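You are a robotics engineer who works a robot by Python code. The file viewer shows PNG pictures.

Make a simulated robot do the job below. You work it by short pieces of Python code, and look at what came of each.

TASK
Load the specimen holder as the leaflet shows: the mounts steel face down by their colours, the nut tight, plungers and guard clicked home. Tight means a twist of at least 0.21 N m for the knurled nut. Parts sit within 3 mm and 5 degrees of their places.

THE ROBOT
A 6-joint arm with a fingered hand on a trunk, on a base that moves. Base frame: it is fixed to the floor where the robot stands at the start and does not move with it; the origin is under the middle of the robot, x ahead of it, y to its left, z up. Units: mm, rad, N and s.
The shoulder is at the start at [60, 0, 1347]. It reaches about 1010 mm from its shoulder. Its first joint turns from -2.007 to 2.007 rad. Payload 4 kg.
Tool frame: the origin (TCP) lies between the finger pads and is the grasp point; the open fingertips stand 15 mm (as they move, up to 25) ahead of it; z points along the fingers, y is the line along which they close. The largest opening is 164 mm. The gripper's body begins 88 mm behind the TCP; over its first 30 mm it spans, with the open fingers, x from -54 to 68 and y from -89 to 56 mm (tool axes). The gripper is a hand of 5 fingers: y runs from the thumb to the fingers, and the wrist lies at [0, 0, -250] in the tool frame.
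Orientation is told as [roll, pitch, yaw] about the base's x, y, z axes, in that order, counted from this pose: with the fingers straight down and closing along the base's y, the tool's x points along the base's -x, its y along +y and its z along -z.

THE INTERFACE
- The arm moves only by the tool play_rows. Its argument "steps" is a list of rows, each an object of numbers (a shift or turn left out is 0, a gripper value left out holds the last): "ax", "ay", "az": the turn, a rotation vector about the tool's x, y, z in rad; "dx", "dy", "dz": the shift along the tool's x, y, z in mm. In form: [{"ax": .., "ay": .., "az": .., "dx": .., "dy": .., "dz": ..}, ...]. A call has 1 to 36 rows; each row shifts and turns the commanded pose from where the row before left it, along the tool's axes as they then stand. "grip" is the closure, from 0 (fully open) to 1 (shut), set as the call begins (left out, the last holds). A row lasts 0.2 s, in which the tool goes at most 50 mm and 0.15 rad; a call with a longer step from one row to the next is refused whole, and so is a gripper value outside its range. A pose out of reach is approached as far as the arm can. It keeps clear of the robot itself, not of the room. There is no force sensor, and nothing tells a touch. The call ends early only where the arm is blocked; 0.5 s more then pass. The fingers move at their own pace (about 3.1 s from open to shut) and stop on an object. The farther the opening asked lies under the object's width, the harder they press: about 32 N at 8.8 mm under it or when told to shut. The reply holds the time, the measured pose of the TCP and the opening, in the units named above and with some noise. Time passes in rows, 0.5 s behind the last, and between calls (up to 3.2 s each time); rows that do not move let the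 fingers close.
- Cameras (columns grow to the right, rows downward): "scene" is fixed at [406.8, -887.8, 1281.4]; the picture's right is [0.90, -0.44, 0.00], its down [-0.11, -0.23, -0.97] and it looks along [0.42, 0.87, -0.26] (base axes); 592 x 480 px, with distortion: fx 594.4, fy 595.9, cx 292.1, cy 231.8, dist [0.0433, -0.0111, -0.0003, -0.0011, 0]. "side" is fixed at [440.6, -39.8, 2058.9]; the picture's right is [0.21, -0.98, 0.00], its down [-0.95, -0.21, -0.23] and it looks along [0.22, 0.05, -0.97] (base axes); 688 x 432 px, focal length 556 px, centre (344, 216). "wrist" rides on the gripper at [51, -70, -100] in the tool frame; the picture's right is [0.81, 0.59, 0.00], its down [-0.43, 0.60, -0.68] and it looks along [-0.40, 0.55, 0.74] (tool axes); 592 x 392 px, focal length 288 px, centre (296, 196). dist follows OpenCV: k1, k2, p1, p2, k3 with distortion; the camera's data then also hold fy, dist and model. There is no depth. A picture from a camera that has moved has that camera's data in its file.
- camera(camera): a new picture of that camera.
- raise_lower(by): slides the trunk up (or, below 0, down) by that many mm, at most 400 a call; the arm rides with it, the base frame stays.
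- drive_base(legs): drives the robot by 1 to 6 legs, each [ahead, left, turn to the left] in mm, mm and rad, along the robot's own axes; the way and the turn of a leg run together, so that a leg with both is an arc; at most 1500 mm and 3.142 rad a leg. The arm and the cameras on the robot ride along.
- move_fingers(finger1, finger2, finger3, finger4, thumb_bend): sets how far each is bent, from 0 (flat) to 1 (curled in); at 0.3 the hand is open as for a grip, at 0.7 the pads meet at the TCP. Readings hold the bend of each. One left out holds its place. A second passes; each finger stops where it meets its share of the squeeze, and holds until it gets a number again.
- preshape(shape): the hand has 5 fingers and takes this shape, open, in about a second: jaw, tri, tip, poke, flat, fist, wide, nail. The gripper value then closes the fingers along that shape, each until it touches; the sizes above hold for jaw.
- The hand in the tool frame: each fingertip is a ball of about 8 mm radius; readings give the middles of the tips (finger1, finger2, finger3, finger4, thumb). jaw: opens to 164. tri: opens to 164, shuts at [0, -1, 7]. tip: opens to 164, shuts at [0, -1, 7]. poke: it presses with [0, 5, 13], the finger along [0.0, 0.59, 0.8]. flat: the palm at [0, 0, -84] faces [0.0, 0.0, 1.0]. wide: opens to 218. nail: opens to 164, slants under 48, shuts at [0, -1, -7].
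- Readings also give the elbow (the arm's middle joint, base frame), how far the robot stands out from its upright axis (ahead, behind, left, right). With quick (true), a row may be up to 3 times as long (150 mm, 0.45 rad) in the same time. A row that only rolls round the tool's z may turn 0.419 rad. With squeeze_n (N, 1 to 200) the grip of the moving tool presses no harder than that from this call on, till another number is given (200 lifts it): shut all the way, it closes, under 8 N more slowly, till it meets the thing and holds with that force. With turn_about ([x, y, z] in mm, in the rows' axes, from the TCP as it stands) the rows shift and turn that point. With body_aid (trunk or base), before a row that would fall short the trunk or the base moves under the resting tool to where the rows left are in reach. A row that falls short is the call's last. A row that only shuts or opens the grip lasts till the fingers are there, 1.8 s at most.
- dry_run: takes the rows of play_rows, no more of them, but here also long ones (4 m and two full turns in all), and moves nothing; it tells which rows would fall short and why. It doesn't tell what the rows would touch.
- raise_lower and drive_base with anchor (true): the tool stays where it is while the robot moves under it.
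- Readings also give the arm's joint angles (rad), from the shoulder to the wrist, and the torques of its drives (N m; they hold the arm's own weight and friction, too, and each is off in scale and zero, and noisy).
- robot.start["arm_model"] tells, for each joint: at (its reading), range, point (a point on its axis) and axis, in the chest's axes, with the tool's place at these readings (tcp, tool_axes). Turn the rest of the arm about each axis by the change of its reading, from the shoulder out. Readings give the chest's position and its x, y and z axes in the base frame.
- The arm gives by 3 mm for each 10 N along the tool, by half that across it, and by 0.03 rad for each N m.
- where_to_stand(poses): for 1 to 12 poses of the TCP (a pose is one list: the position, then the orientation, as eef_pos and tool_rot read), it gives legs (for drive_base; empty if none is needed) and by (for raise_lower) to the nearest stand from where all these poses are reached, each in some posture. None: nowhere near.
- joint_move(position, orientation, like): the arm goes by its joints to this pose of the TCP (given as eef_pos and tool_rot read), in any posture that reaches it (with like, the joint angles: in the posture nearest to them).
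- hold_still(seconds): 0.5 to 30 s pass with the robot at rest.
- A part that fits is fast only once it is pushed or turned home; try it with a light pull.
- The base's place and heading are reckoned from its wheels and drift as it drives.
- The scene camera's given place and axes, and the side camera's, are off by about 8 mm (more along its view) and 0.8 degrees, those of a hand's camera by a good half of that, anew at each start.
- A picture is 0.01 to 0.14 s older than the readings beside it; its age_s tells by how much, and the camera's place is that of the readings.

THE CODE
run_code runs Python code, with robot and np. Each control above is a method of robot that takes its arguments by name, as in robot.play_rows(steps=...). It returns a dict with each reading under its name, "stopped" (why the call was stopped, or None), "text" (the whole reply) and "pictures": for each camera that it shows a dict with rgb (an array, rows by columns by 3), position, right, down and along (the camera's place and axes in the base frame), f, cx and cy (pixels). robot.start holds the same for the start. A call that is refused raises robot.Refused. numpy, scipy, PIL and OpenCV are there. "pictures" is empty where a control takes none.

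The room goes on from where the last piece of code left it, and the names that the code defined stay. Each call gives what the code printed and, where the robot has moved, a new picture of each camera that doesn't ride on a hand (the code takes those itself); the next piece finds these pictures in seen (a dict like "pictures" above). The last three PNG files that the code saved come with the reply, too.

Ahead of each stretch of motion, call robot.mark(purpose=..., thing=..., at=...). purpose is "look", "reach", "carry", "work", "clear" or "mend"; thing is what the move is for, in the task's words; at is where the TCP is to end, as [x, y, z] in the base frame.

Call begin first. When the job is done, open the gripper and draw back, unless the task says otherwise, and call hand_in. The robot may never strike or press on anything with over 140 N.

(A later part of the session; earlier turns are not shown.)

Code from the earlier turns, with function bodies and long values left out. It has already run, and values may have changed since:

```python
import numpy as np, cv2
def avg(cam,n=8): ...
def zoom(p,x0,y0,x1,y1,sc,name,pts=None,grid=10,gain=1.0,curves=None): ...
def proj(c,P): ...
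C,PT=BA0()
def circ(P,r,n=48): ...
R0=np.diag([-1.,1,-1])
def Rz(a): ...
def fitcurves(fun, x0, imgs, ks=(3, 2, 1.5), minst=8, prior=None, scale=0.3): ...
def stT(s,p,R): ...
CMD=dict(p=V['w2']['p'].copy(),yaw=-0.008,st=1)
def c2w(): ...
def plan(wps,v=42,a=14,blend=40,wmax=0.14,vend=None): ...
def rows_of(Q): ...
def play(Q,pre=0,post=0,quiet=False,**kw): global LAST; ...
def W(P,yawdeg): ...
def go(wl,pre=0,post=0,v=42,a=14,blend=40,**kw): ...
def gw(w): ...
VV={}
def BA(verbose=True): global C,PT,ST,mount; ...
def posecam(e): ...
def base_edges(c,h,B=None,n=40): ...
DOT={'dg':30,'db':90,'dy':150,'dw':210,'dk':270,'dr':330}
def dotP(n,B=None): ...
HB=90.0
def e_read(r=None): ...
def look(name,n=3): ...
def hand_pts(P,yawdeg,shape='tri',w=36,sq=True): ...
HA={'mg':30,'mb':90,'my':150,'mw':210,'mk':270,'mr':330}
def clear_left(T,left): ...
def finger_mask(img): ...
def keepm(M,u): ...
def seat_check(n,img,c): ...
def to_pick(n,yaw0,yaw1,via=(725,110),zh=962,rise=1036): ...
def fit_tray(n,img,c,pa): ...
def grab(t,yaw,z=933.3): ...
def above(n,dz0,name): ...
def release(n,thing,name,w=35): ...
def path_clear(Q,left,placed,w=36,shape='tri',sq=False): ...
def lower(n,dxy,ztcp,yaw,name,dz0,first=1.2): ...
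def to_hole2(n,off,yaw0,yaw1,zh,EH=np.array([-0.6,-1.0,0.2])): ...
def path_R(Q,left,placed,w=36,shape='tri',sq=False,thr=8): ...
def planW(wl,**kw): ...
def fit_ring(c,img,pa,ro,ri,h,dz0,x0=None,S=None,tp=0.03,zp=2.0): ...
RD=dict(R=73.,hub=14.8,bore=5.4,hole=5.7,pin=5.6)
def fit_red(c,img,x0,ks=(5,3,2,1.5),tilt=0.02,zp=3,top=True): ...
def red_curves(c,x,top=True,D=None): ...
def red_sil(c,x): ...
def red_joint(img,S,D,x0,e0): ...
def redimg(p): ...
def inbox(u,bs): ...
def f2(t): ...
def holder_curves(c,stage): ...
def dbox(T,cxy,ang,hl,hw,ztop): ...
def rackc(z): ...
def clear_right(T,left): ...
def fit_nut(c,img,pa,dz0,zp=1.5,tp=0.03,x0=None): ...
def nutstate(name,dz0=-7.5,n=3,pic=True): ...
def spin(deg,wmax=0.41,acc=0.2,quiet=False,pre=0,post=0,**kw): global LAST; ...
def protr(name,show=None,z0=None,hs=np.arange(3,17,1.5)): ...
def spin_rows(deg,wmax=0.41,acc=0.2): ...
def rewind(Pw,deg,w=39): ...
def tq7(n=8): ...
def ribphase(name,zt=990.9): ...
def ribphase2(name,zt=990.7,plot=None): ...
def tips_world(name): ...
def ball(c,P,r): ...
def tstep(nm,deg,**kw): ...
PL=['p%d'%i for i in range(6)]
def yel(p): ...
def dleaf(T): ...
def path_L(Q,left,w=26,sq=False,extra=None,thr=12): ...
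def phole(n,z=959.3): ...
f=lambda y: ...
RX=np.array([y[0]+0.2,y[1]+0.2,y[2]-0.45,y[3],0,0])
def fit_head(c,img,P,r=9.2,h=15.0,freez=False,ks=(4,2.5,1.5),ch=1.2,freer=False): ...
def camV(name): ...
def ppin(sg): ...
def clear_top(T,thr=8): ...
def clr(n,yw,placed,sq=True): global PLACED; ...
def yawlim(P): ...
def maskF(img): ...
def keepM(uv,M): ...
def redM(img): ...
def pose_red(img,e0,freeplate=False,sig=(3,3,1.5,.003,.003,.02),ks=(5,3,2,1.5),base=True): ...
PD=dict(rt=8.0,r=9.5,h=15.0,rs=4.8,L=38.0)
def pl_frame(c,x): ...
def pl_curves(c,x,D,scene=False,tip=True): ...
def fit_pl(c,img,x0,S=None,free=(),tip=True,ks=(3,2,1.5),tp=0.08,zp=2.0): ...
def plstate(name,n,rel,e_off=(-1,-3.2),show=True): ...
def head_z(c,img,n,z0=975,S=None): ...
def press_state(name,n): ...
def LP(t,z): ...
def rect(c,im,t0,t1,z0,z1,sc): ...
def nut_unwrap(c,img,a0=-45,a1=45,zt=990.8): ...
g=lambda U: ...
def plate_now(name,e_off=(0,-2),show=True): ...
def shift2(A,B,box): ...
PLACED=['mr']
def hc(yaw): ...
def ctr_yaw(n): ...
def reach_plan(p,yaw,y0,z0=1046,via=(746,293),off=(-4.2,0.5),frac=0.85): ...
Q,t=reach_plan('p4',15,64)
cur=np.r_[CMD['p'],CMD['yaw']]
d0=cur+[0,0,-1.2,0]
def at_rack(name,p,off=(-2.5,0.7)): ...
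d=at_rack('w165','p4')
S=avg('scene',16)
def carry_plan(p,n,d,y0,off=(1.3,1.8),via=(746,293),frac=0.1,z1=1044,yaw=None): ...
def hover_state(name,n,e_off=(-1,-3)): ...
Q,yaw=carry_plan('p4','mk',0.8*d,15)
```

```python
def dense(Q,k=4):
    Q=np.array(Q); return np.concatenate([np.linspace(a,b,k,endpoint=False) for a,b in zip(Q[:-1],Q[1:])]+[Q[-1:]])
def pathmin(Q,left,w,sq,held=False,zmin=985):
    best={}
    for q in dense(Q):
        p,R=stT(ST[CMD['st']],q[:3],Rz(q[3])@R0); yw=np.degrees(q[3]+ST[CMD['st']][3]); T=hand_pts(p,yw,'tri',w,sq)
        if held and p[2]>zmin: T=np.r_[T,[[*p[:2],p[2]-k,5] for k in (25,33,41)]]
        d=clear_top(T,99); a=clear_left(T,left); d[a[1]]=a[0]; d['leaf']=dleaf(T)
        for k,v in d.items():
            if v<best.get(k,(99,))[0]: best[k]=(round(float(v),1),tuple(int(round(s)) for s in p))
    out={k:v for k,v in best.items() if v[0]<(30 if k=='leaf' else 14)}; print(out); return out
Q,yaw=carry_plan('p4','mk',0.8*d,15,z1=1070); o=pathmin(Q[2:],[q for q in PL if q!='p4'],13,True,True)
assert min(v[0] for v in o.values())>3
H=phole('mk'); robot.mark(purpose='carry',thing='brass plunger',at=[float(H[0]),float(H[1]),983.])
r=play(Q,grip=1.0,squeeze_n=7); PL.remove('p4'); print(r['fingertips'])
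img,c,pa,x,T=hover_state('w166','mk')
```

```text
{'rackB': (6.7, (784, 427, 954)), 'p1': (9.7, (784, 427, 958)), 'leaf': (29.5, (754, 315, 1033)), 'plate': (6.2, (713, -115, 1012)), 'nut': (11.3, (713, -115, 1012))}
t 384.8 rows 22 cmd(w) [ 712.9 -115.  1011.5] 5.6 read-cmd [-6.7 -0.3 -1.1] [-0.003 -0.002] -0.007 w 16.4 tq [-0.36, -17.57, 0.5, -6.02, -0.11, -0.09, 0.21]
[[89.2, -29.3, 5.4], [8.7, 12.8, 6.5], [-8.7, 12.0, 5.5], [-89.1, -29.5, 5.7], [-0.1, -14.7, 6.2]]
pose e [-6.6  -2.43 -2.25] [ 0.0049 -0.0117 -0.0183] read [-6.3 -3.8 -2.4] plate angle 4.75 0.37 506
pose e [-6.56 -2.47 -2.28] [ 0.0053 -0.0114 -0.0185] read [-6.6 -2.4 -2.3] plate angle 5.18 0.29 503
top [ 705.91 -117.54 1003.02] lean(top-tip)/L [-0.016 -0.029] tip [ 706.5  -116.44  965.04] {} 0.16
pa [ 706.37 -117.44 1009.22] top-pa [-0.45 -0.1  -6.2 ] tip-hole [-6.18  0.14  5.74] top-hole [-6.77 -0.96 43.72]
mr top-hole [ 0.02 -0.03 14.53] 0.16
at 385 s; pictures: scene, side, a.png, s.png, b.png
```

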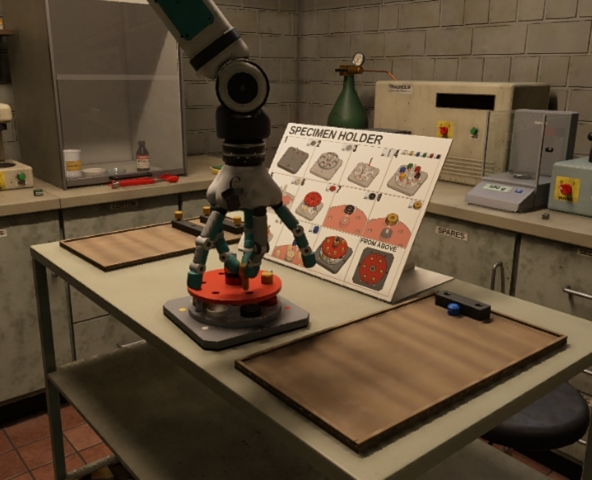

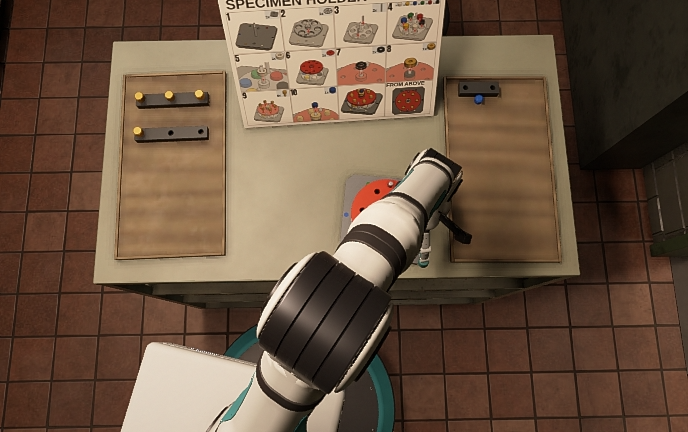

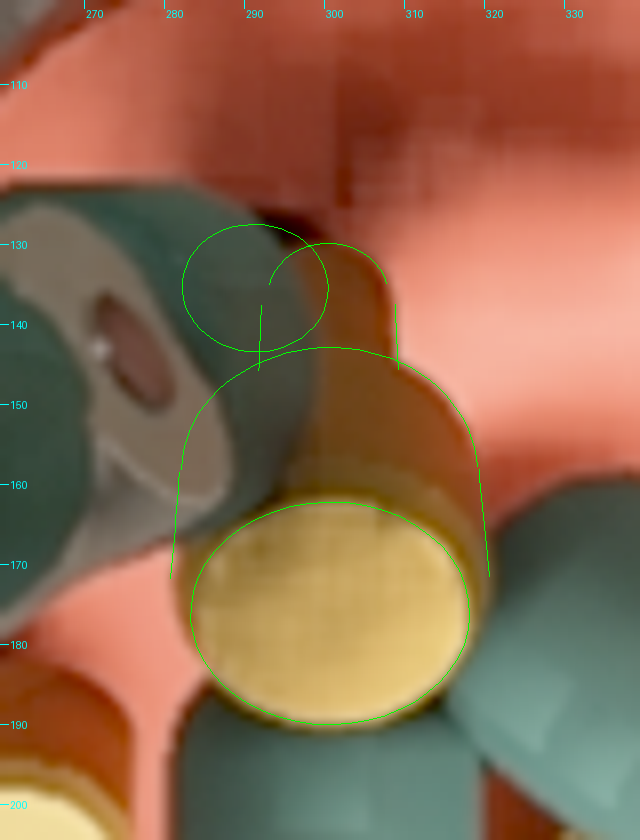

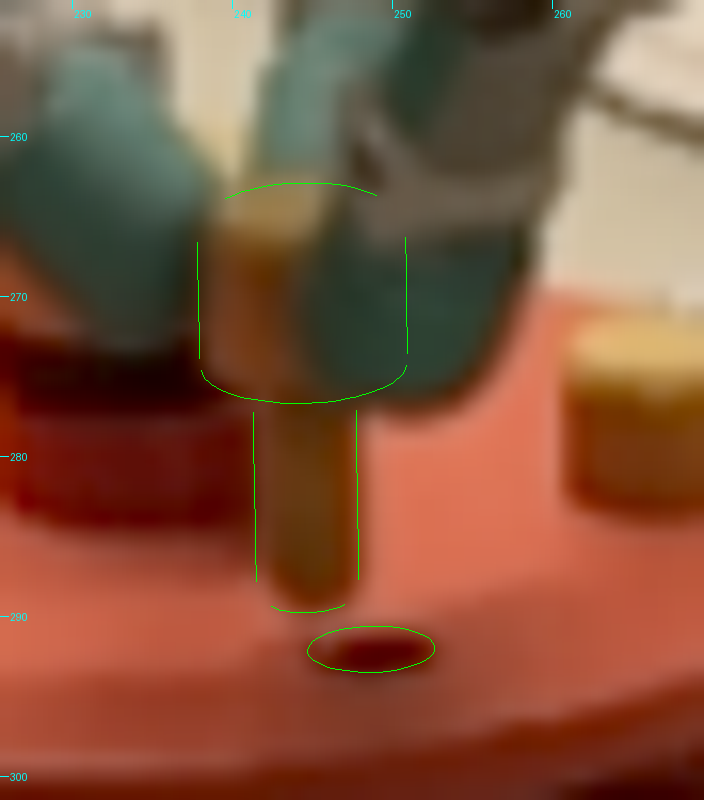

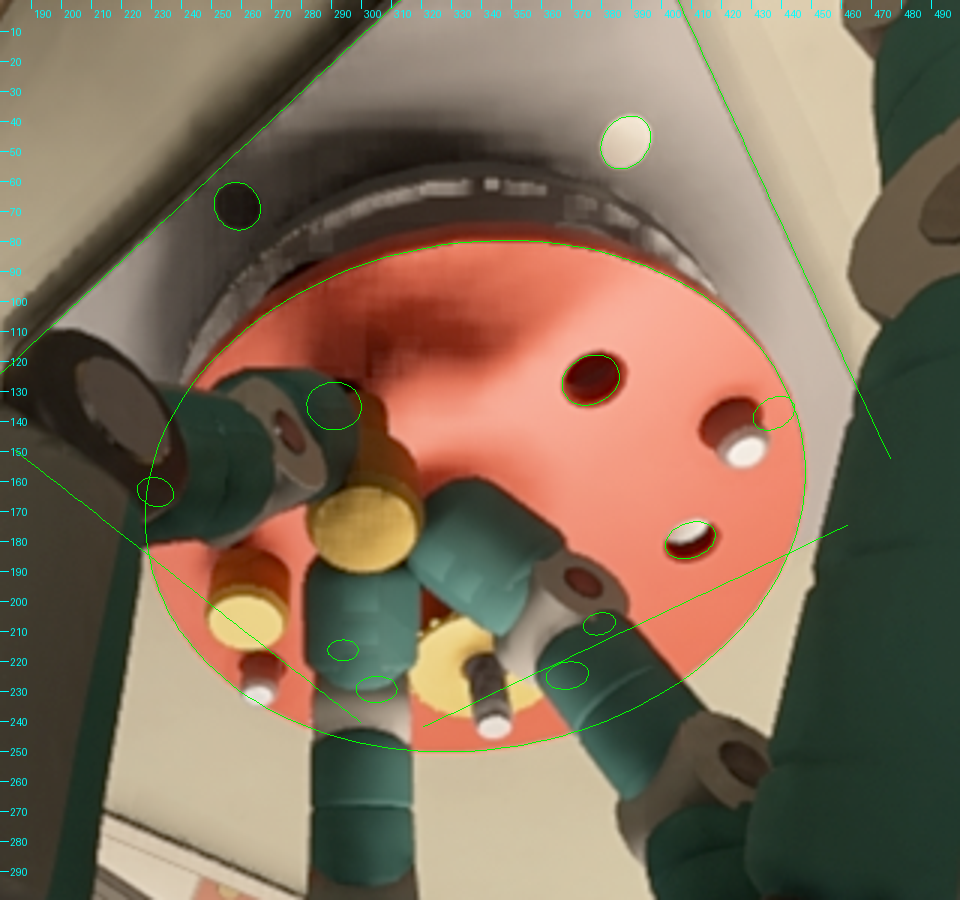

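```python
def pose_red(img,e0,freeplate=False,sig=(3,3,1.5,.003,.003,.02),ks=(5,3,2,1.5),base=True,upd=False):
    Mr=redM(img); Mf=maskF(img)
    def cur(y):
        c=posecam(y[:6]); X=RX.copy(); X[3]+=y[6]; X[:2]+=y[7:9]
        L=[proj(c,arcP(c,X,RD['R'],X[2]-0.5,True)),proj(c,arcP(c,X,RD['R'],X[2]-7.5,False))]
        for k in range(6):
            n=[q for q in HA if HA[q]==30+60*k][0]
            if n not in PLACED: a=X[3]+np.radians(30+60*k); L.append(proj(c,circ([X[0]+50*np.cos(a),X[1]+50*np.sin(a),X[2]-0.7],RD['hole'],40)))
        B=[proj(c,circ(dotP(n),5.0,64)) for n in DOT]+base_edges(c,HB,n=60) if base else []
        return L,B
    y0=np.r_[e0,0,0,0]; L,B=cur(y0)
    c0=posecam(e0); Mp=np.zeros(Mr.shape,np.uint8)
    for zz in (959,915): cv2.fillPoly(Mp,[proj(c0,circ([RX[0],RX[1],zz],76,60)).round().astype(np.int32)],1)
    K=[~keepM(u,Mr)&keepM(u,Mf) for u in L]+[keepM(u,Mf|(Mp>0)) for u in B]
    f=lambda y:[(0,u,k,None) for u,k in zip(sum(cur(y),[]),K)]
    y,inf=fitcurves(f,y0,[img],ks=ks,minst=6,prior=lambda y:(y-y0)/np.r_[sig,[0.1,0.5,0.5] if freeplate else [1e-4,1e-3,1e-3]])
    e=y[:6]; print('pose e',e[:3].round(2),e[3:].round(4),'read',e0[:3].round(1),'plate',np.degrees(RX[3]+y[6]).round(2),(RX[:2]+y[7:9]).round(2),inf['med'],inf['n'])
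    if upd: RX[3]+=y[6]; RX[:2]+=y[7:9]
    return e,posecam(e),c2w()[0]+e[:3],sum(cur(y),[])
def arcP(c,X,R,z,far):
    d=np.array(X[:2])-c['t'][:2]; L=np.linalg.norm(d); a0=np.arctan2(d[1],d[0]); s=np.arcsin(min(R/L,0.99))
    a=a0+np.linspace(-1,1,110)*(np.pi/2+s-0.05) if far else a0+np.pi+np.linspace(-1,1,40)*(np.pi/2-s-0.05)
    return np.c_[X[0]+R*np.cos(a),X[1]+R*np.sin(a),np.full(len(a),z)]
e=VV['w166']['e'].copy(); e[3:5]=0
e,c,pa,cv=pose_red(img,e,freeplate=True,ks=(3,2,1.5))
e,c,pa,cv=pose_red(img,e,freeplate=True,ks=(2,1.5),upd=True); VV['w166']['e']=e; H=phole('mk')
S=avg('scene',16)
for s_ in (None,S):
    x,T,cw,cs=fit_pl(c,img,x,s_); print('top-pa',(x[:3]-pa).round(2),'tip-hole',(T-H).round(2),'top-hole',(x[:3]-H).round(2))
head_z(c,img,'mr',z0=974.1)
zoom(img,180,0,500,300,3,'b.png',curves=cv,gain=1.4)
```

```text
pose e [-5.52 -2.11 -1.8 ] [ 0.0001  0.0004 -0.0142] read [-6.6 -2.5 -2.3] plate 3.51 [708.34 -66.82] 0.19 425
pose e [-5.47 -2.08 -1.75] [-0.0003  0.0009 -0.0142] read [-5.5 -2.1 -1.8] plate 4.8 [708.35 -66.83] 0.19 425
top [ 706.92 -117.2  1003.58] lean(top-tip)/L [-0.003 -0.023] tip [ 707.04 -116.31  965.59] {} 0.16
top-pa [-0.54 -0.15 -6.17] tip-hole [-5.5   0.34  6.29] top-hole [-5.62 -0.55 44.28]
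top [ 706.96 -117.12 1003.46] lean(top-tip)/L [-0.003 -0.023] tip [ 707.07 -116.26  965.47] {} 0.13
top-pa [-0.5  -0.07 -6.29] tip-hole [-5.46  0.39  6.17] top-hole [-5.58 -0.46 44.16]
mr top-hole [ 0.33 -0.   14.88] 0.14
at 385 s; pictures: b.png
```

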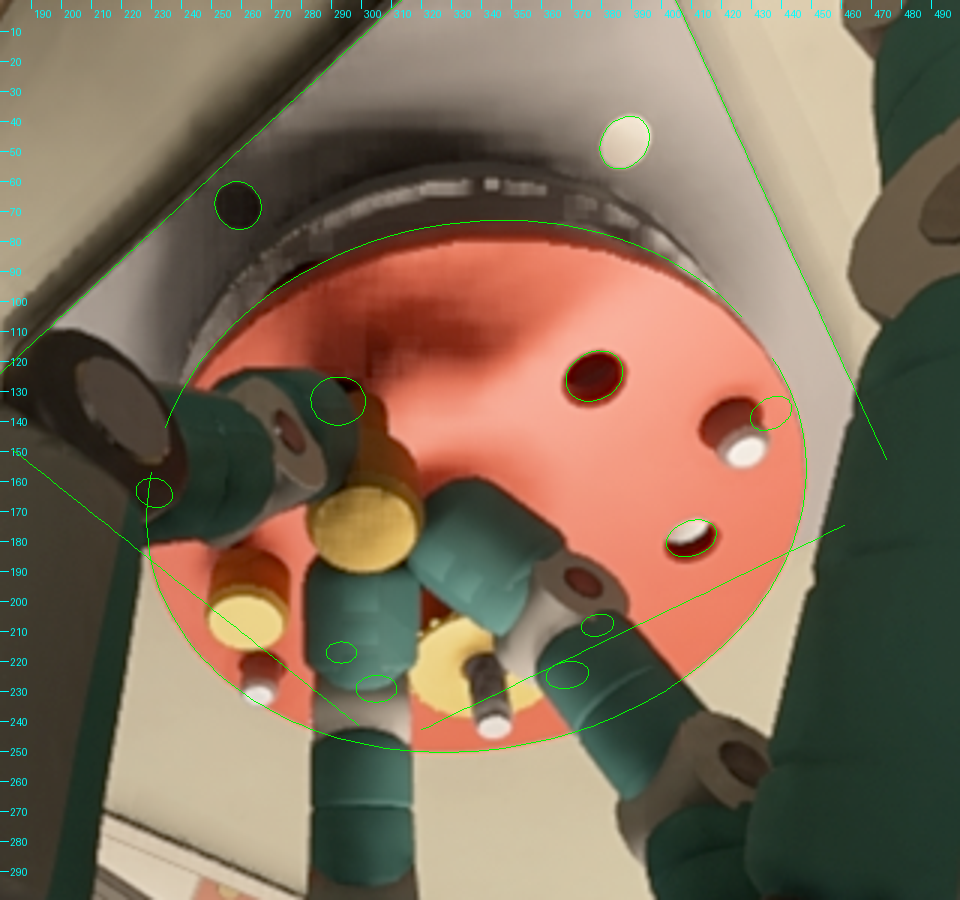

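```python
def insert(n,x,T,pa,name,bias=(0.4,0.0),gap=None):
    H=phole(n); pc,yc=c2w(); yaw=np.degrees(yc); d1=H[:2]-T[:2]+bias; d2=H[:2]-0.5*(T[:2]+x[:2])+bias
    ztop=max(974.1+1.5,959.3+21.8+1.8+(x[2]-pa[2])); dz=ztop-x[2]; z1=max(T[2]-959.3-3.5,0.5)
    r=go([[*(pc[:2]+d1),pc[2]-z1,yaw],[*(pc[:2]+d1),pc[2]-z1-8,yaw],[*(pc[:2]+d2),pc[2]+dz,yaw]],v=6,a=3,blend=[1.2,3])
    rel=x[:3]-pa; e0=VV[list(VV)[-1]]['e']; eo=e0[:2]-e_read(VV[list(VV)[-1]]['r'])[:2]
    img,c,pa=look(name,4); e0=e_read(); e0[:2]+=(-0.3,-1.5); e0[5]=-0.014
    e,c,pa,cv=pose_red(img,e0); VV[name]['e']=e
    x,T,cw,cs=fit_pl(c,img,np.r_[pa+rel,0,0],None,tip=False,zp=2)
    print('pa-hole',(pa-H).round(2),'top-pa',(x[:3]-pa).round(2),'top-hole',(x[:3]-H).round(2))
    S=avg('scene',8); u=proj(C['scene'],H[None])[0].astype(int)
    zoom(img,230,105,400,275,4.5,'a.png',curves=cw,gain=1.8); zoom(S,u[0]-35,u[1]-38,u[0]+35,u[1]+22,12,'s.png',gain=1.6,curves=pl_curves(C['scene'],x,PD,True,False))
    return img,c,pa,x
img,c,pa,x=insert('mk',x,T,pa,'w167')
```

```text
t 386.4 rows 7 cmd(w) [ 718.8 -114.9  984.7] 5.6 read-cmd [-5.6  0.4  0.8] [-0.003 -0.002] -0.007 w 16.5 tq [-0.75, -18.05, 0.47, -5.92, 0.11, -0.47, 0.23]
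pose e [-4.04 -1.21  0.93] [-0.0023 -0.0001 -0.015 ] read [-4.5 -1.6 -0.5] plate 4.8 [708.35 -66.83] 0.21 369
top [ 713.89 -116.6   980.06] lean(top-tip)/L [0.05  0.009] tip [ 712.   -116.94  942.11] {} 0.1
pa-hole [ 2.27  0.51 26.28] top-pa [-0.91 -0.46 -5.51] top-hole [ 1.36  0.06 20.76]
at 386 s; pictures: scene, side, a.png, s.png
```

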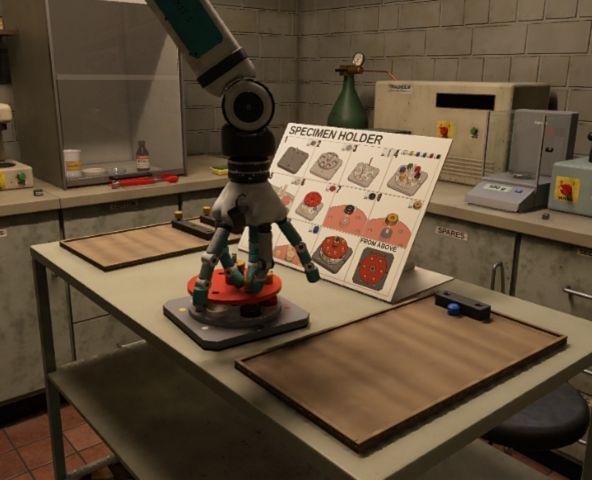

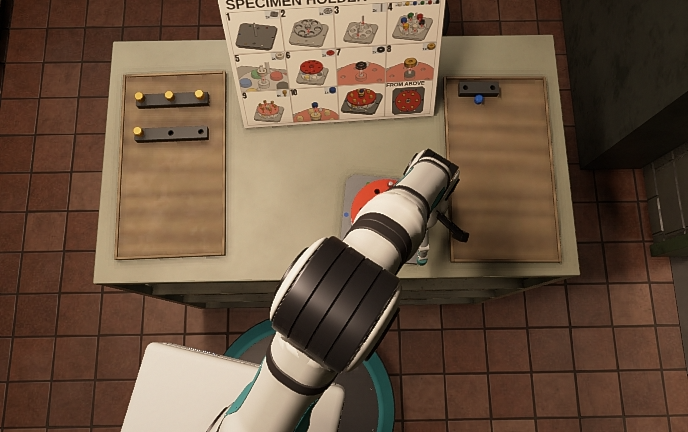

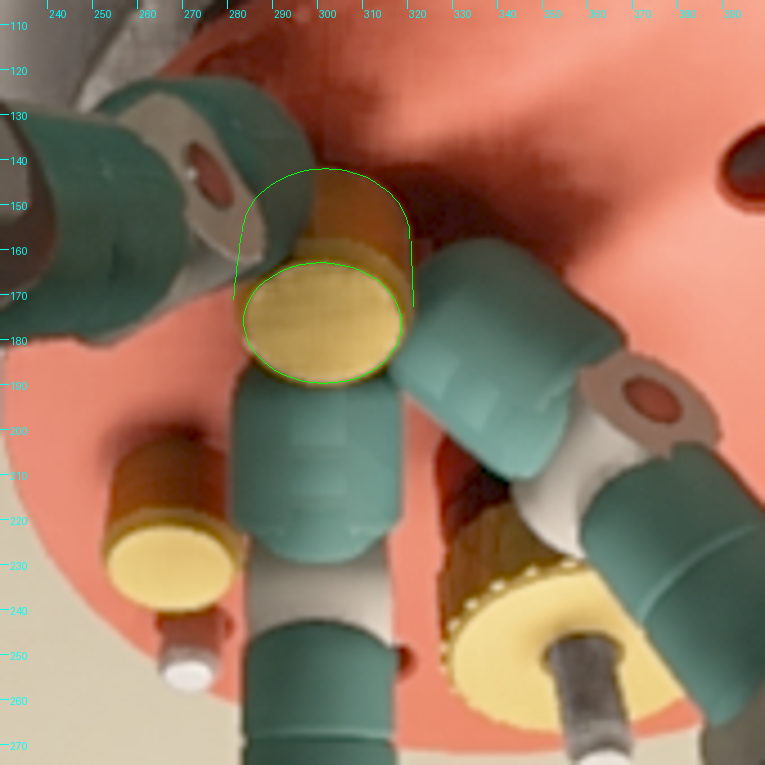

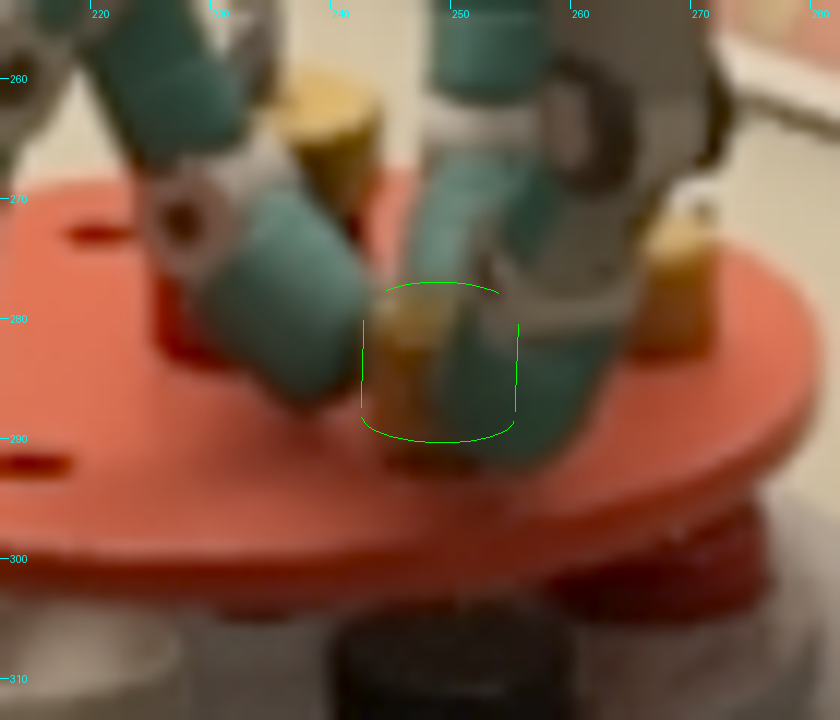

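```python
def let_go(n,pa,name,down=0.0,zup=1000.5,side=0.8):
    H=phole(n); pc,yc=c2w(); yaw=np.degrees(yc); d=np.r_[H[:2]-0.5*hc(yaw)[:2]-pa[:2],0]
    if down>0: play([W(pc+0.5*side*d+[0,0,-down/2],yaw),W(pc+side*d+[0,0,-down],yaw)],quiet=True); P0=pc+side*d+[0,0,-down]
    else: P0=pc+0.4*side*d
    P=pc+side*d; P[2]=P0[2]; up=zup-(pa[2]-down)
    robot.mark(purpose='reach',thing='brass plunger',at=[float(H[0]),float(H[1]),1000.])
    r=play([W(P0,yaw),W(P+[0,0,0.12*up],yaw),W(P+[0,0,0.5*up],yaw),W(P+[0,0,0.87*up],yaw),W(P+[0,0,up],yaw)],grip=gw(24))
    img,c,pa=look(name,4); e0=e_read(); e0[:2]+=(0,-1.7); e0[5]=-0.014
    e,c,pa,cv=pose_red(img,e0); VV[name]['e']=e
    y,cw=head_z(c,img,n,z0=974.1); print('pa-hole',(pa-H).round(2))
    for m in PLACED: head_z(c,img,m,z0=974.1)
    zoom(img,200,80,420,280,4,'a.png',curves=cw,gain=1.6); return img,c,pa,y
img,c,pa,y=let_go('mk',pa,'w168',down=3.0)
```

```text
t 389.4 rows 5 cmd(w) [ 716.6 -115.4  999.6] 5.6 read-cmd [-3.4  1.1  1.7] [-0.003 -0.002] -0.007 w 24.5 tq [0.32, -17.22, 0.57, -6.17, -0.1, -0.06, 0.16]
pose e [-3.32 -0.48  0.43] [-0.0014 -0.0008 -0.0143] read [-2.  -1.1  0.4] plate 4.8 [708.35 -66.83] 0.21 434
mk top-hole [-0.26  0.   15.09] 0.18
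pa-hole [ 0.76  0.76 40.7 ]
mr top-hole [ 0.02 -0.11 15.23] 0.16
at 389 s; pictures: scene, side, a.png
```

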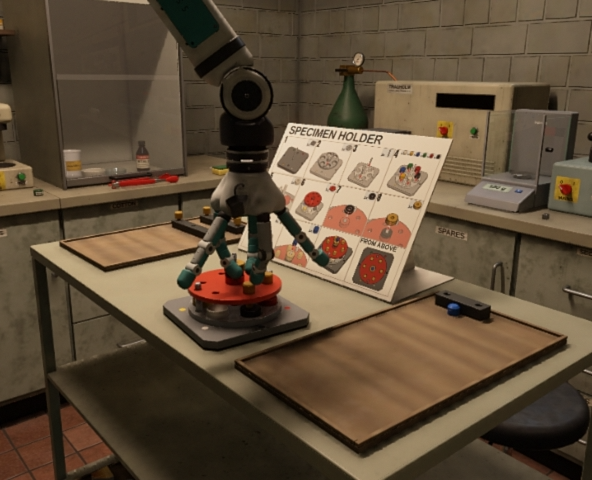

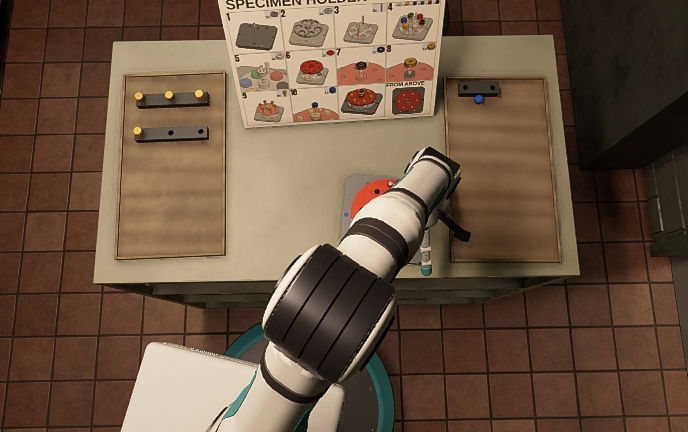

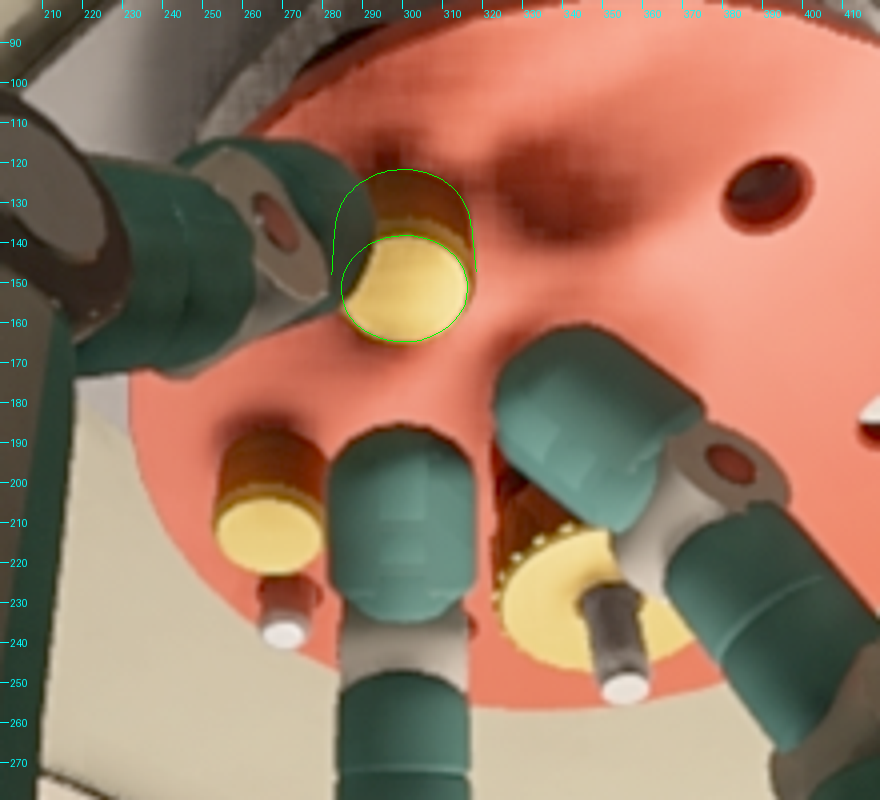

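```python
def press(n,pa,name,depth=15.5):
    H=phole(n); pc,yc=c2w(); yaw=np.degrees(yc); P=pc+np.r_[0.8*(H[:2]-0.5*hc(yaw)[:2]-pa[:2]),0]; dz=997.4-depth-pa[2]; u=max(1000.5-pa[2],0)
    robot.mark(purpose='work',thing='brass plunger',at=[float(H[0]),float(H[1]),997.])
    r=play([W(P+[0,0,k],yaw) for k in (u,u,0.12*dz,0.35*dz,0.62*dz,0.87*dz,dz)],grip=1.0,squeeze_n=28)
    print(r['fingertips'])
    img,c,pa=look(name,3); e0=e_read(); e0[:2]+=(0,-1.7); e0[5]=-0.014
    e,c,pa,cv=pose_red(img,e0); VV[name]['e']=e; print('pa-hole',(pa-H).round(2))
    S=avg('scene',8); u=proj(C['scene'],H[None])[0].astype(int)
    zoom(img,220,90,400,250,4.5,'a.png',gain=1.7,curves=pl_curves(c,np.r_[H+[0,0,14.9],0,0],PD,tip=False)); zoom(S,u[0]-35,u[1]-38,u[0]+35,u[1]+22,11,'s.png',gain=1.6)
    return img,c,pa
img,c,pa=press('mk',pa,'w169')
```

```text
t 391.2 rows 7 cmd(w) [ 715.6 -116.1  981.5] 5.6 read-cmd [-3.7  2.6 13.6] [-0.001 -0.01 ] -0.009 w 0.5 tq [2.3, -2.9, 0.52, 0.8, -0.67, -1.05, 0.09]
[[109.6, -36.0, -8.2], [6.7, 6.8, 8.6], [-6.2, 6.0, 6.5], [-110.4, -35.7, -7.9], [0.0, -8.3, 5.9]]
pose e [-3.03  0.61 12.7 ] [-0.0018 -0.0065 -0.0153] read [-2.3  0.4 12.3] plate 4.8 [708.35 -66.83] 0.17 395
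pa-hole [2.000e-02 1.160e+00 3.488e+01]
at 391 s; pictures: scene, side, a.png, s.png
```

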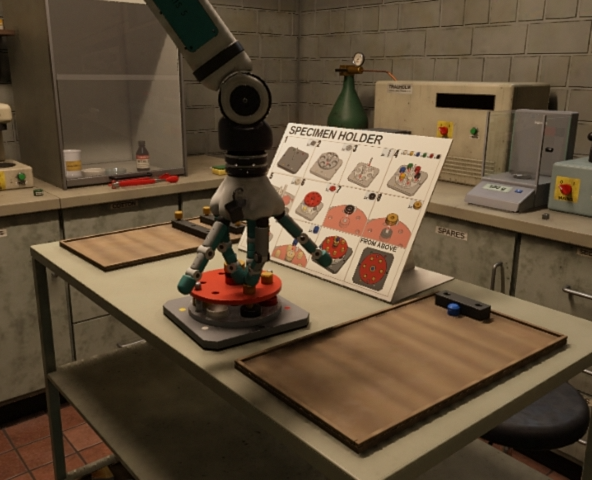

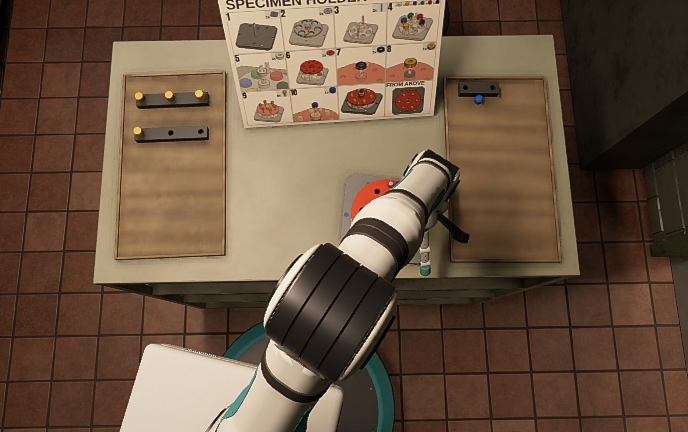

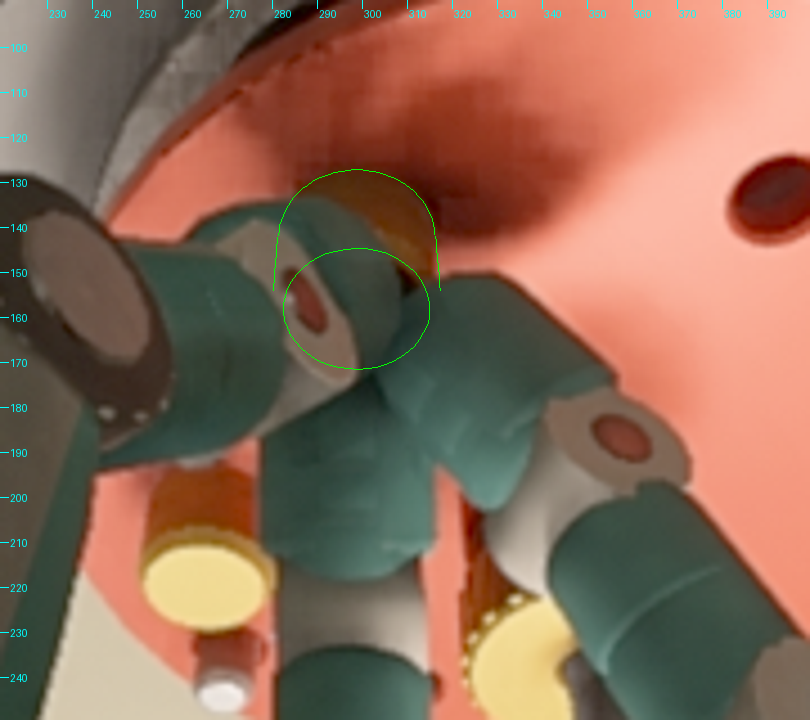

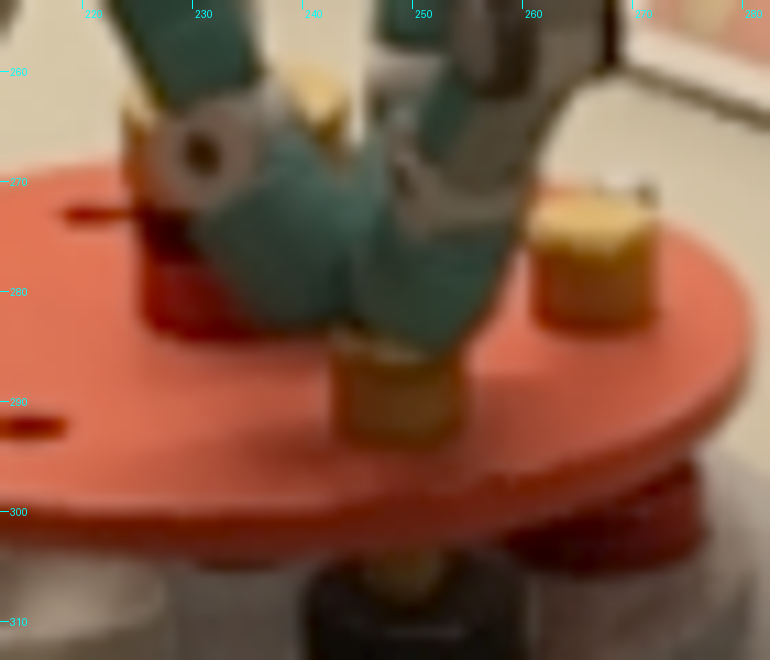

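```python
def unload():
    pc,yc=c2w(); yaw=np.degrees(yc); u=1001.5-pc[2]
    robot.mark(purpose='clear',thing='brass plunger',at=[float(pc[0]),float(pc[1]),1001.])
    return play([W(pc+[0,0,k*u],yaw) for k in (0.3,0.72,1)],quiet=True)
PLACED.append('mk'); left=[q for q in PL if q!='p3']
P=PT['p3']
for yw in (-55,-45,-35,-25,-15): print(yw,clear_left(hand_pts([P[0],P[1],953],yw,'tri',30,True),left),dleaf(hand_pts([P[0],P[1],953],yw,'tri',30,True)).round())
r=unload()
Q,t=reach_plan('p3',-25,5.55,z0=1052,off=(-5.0,1.0)); o=pathmin(np.r_[[np.r_[CMD['p'],CMD['yaw']]],Q],left,28,False); print(len(Q))
```

```text
-55 (np.float64(7.699999999999999), 'rackB') 100.0
-45 (np.float64(7.621208864929081), 'rackB') 98.0
-35 (np.float64(6.504073818803342), 'rackB') 102.0
-25 (np.float64(5.567087730713089), 'rackB') 111.0
-15 (np.float64(-0.882677270094355), 'p1') 123.0
{'mr': (12.4, (716, -116, 1002)), 'mk': (9.7, (716, -116, 1002)), 'post': (13.6, (716, -116, 1002)), 'nut': (3.9, (716, -116, 1002)), 'rackB': (8.2, (767, 490, 955))}
21
at 392 s; pictures: scene, side
```

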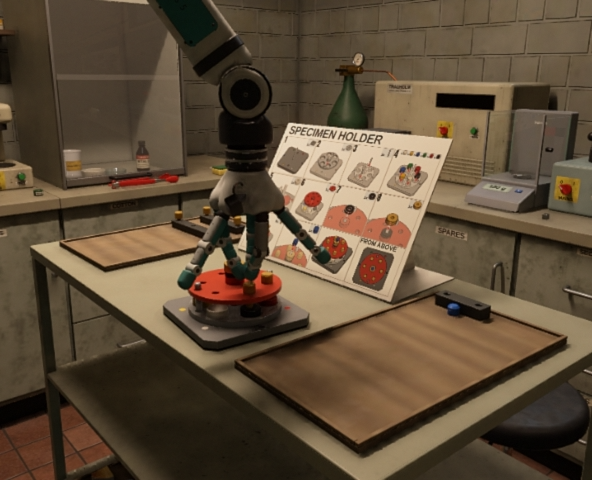

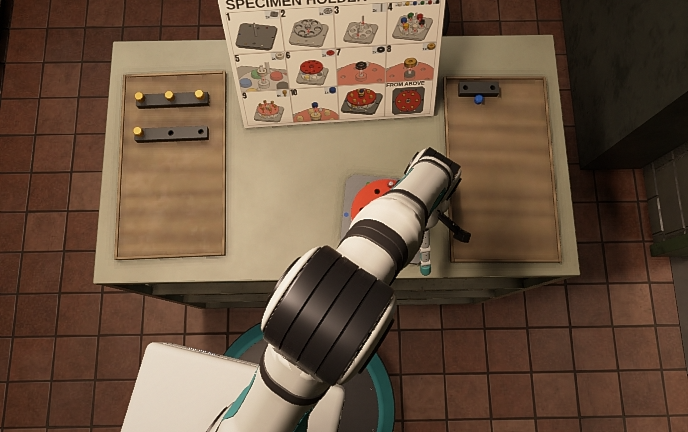

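```python
def hc(yaw): return Rz(np.radians(yaw))@np.array([0.4,0.0,0])
Q,t=reach_plan('p3',-55,5.55,z0=1052,off=(-4.8,1.4)); o=pathmin(np.r_[[np.r_[CMD['p'],CMD['yaw']]],Q],left,28,False); print(len(Q))
assert min(v[0] for v in o.values())>3
robot.mark(purpose='reach',thing='brass plunger',at=[float(t[0]),float(t[1]),953.])
r=play(Q,grip=gw(28))
d=at_rack('w170','p3')
```

```text
{'mr': (12.4, (716, -116, 1002)), 'mk': (9.7, (716, -116, 1002)), 'post': (13.6, (716, -116, 1002)), 'nut': (3.9, (716, -116, 1002)), 'rackB': (7.9, (768, 490, 955))}
21
t 397.0 rows 21 cmd(w) [767.6 490.3 954.6] -55.0 read-cmd [ 1.8  1.3 -0.6] [-0.001  0.002] -0.01 w 27.7 tq [0.09, -26.62, 0.45, -7.41, -0.09, -0.18, 0.19]
[769.17 489.65 945.1    9.5 ] 0.23 pa [770.79 491.08 952.66] rel [-1.62 -1.43 -7.56] needed shift [-1.85 -1.1   0.14]
at 397 s; pictures: scene, side, a.png
```

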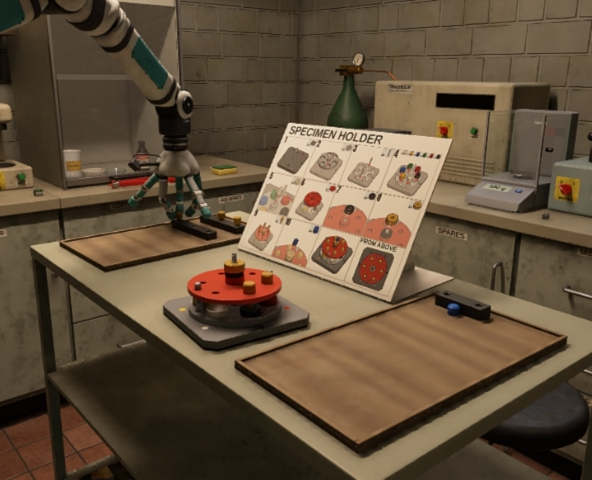

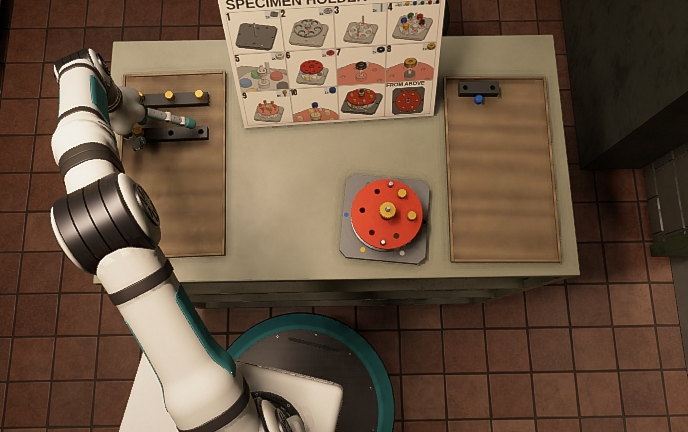

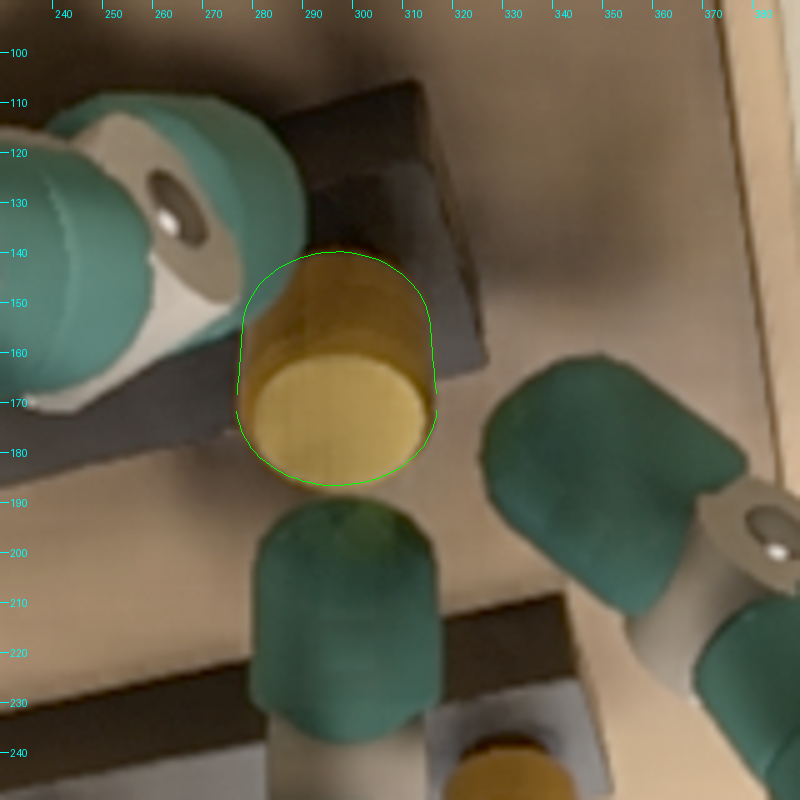

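```python
def hover_state(name,n,e_off=(-0.3,-1.7)):
    img,c,pa=look(name,6); e0=e_read(); e0[:2]+=e_off; e0[5]=-0.014
    e,c,pa,cv=pose_red(img,e0,ks=(6,4,3,2)); e,c,pa,cv=pose_red(img,e,ks=(2,1.5),freeplate=True); VV[name]['e']=e
    e,c,pa,cv=pose_red(img,e,ks=(2,1.5)); VV[name]['e']=e; H=phole(n)
    S=avg('scene',12); yaw=np.degrees(c2w()[1])
    x,T,cw,cs=fit_pl(c,img,np.r_[pa+hc(yaw)+[0,0,-7],0,0],None,ks=(4,3,2,1.5))
    print('pa',pa.round(2),'top-pa',(x[:3]-pa).round(2),'tip-hole',(T-H).round(2),'top-hole',(x[:3]-H).round(2))
    cs=pl_curves(C['scene'],x,PD,True); u=proj(C['scene'],H[None])[0].astype(int)
    zoom(img,260,100,340,205,7,'a.png',curves=cw+[proj(c,circ(H,5.4))],gain=1.8); zoom(S,u[0]-22,u[1]-40,u[0]+22,u[1]+10,14,'s.png',gain=1.6,curves=cs+[proj(C['scene'],circ(H,5.9))])
    zoom(img,180,0,500,300,2.8,'b.png',curves=cv,gain=1.4)
    for m in PLACED: head_z(c,img,m,z0=974.2)
    return img,c,pa,x,T
Q,yaw=carry_plan('p3','mw',0.8*d+[0,0,0.8],-55,z1=1062,off=(4.8,1.6),via=(725,293)); o=pathmin(Q[2:],left,13,True,True); print(len(Q),yaw)
assert min(v[0] for v in o.values())>3
H=phole('mw'); robot.mark(purpose='carry',thing='brass plunger',at=[float(H[0]),float(H[1]),983.])
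r=play(Q,grip=1.0,squeeze_n=7); PL.remove('p3'); print(r['fingertips'])
img,c,pa,x,T=hover_state('w171','mw')
```

```text
{'rackB': (7.7, (766, 489, 956)), 'plate': (6.2, (672, -93, 1012)), 'nut': (8.8, (672, -93, 1012)), 'post': (13.8, (672, -93, 1012))}
23 -54.397101903606725
t 402.1 rows 23 cmd(w) [ 671.9  -93.4 1011.5] -54.4 read-cmd [-4.   2.   1.8] [-0.002 -0.003] -0.012 w 15.5 tq [-0.06, -14.82, 0.57, -5.88, -0.21, 0.0, 0.23]
[[89.1, -29.0, 5.0], [9.0, 11.8, 6.0], [-9.9, 13.0, 5.8], [-89.8, -29.5, 5.0], [0.6, -15.2, 6.2]]
pose e [-3.76  0.26  0.51] [-0.0003 -0.003  -0.0158] read [-2.9 -0.2  0.5] plate 4.8 [708.35 -66.83] 0.2 455
pose e [-3.69  0.22  0.67] [ 0.     -0.0021 -0.0157] read [-3.8  0.3  0.5] plate 4.81 [708.52 -66.78] 0.19 452
pose e [-3.75  0.21  0.52] [ 0.0002 -0.0029 -0.0156] read [-3.7  0.2  0.7] plate 4.8 [708.35 -66.83] 0.19 453
top [ 669.02  -93.99 1005.32] lean(top-tip)/L [-0.005 -0.016] tip [669.22 -93.4  967.32] {} 0.12
pa [ 668.11  -93.23 1012.02] top-pa [ 0.92 -0.76 -6.7 ] tip-hole [1.93 1.97 8.02] top-hole [ 1.73  1.37 46.02]
mr top-hole [ 0.   -0.56 13.78] 0.3
mk top-hole [ 1.0e-02 -1.7e-01  1.5e+01] 0.18
at 402 s; pictures: scene, side, a.png, s.png, b.png
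```

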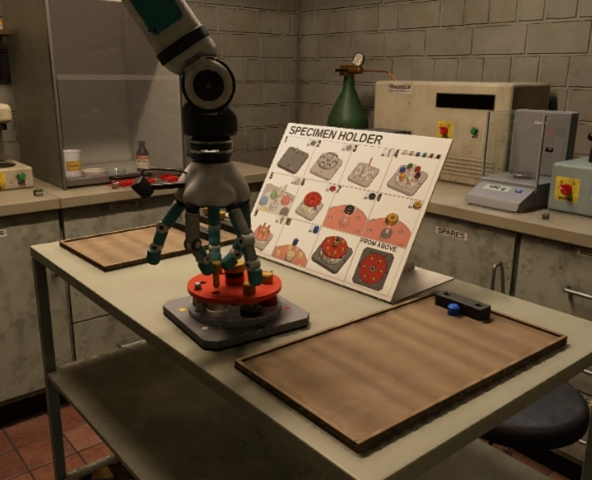

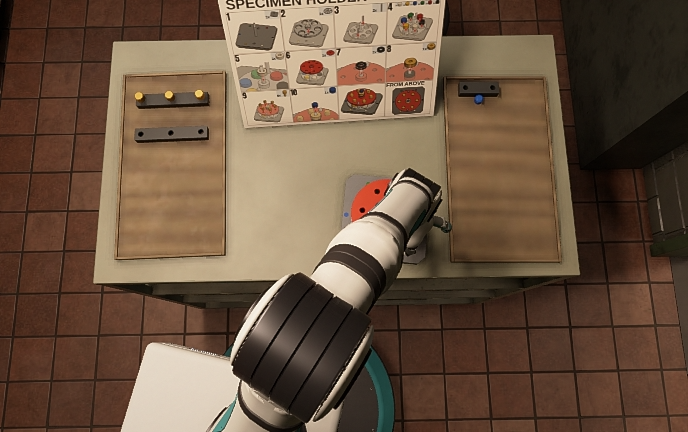

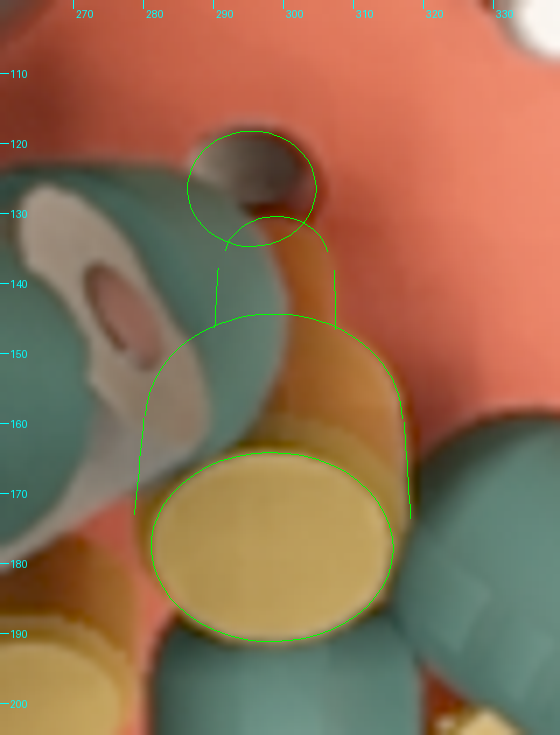

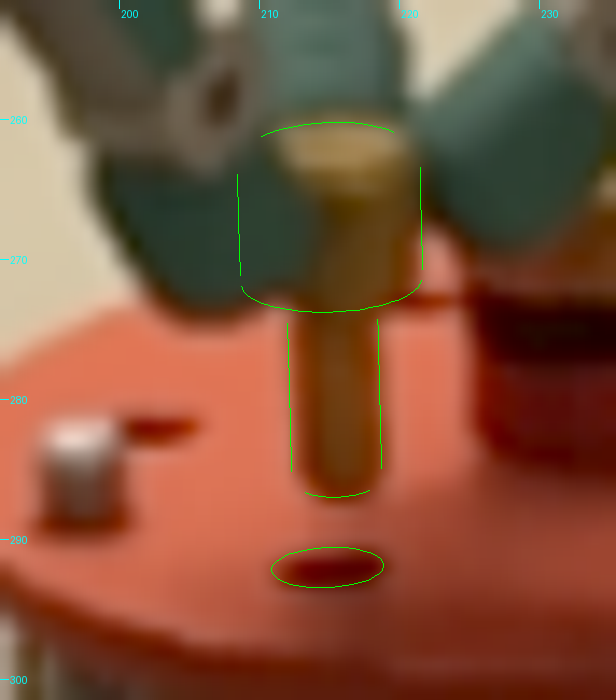

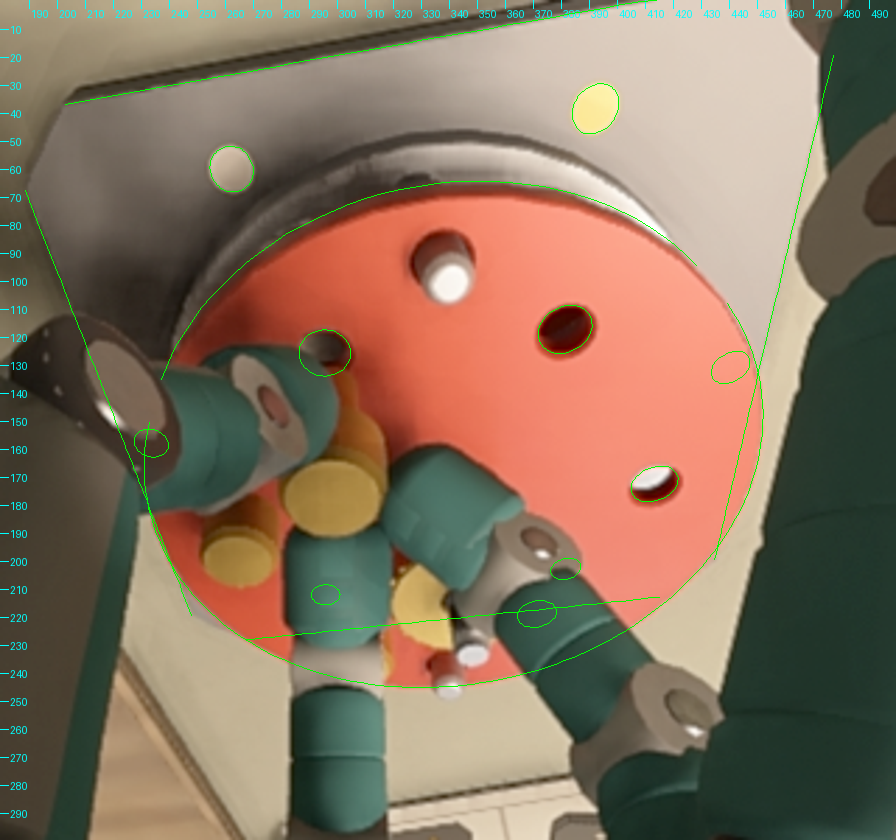

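```python
img,c,pa,x=insert('mw',x,T,pa,'w172',bias=(0.4,0.4))
```

```text
t 403.8 rows 7 cmd(w) [670.4 -94.7 982.4] -54.4 read-cmd [-3.9  1.8 -0.9] [-0.002 -0.003] -0.012 w 15.5 tq [0.62, -16.14, 0.54, -4.81, -0.07, -0.12, 0.16]
pose e [-3.55  0.15 -1.68] [-0.0015 -0.0031 -0.0166] read [-2.8 -0.2 -2.2] plate 4.8 [708.35 -66.83] 0.2 356
top [667.76 -95.41 974.21] lean(top-tip)/L [ 0.006 -0.015] tip [667.55 -94.86 936.21] {} 0.1
pa-hole [-0.41  0.81 21.4 ] top-pa [ 0.88 -0.85 -6.49] top-hole [ 0.47 -0.04 14.91]
at 404 s; pictures: scene, side, a.png, s.png
```

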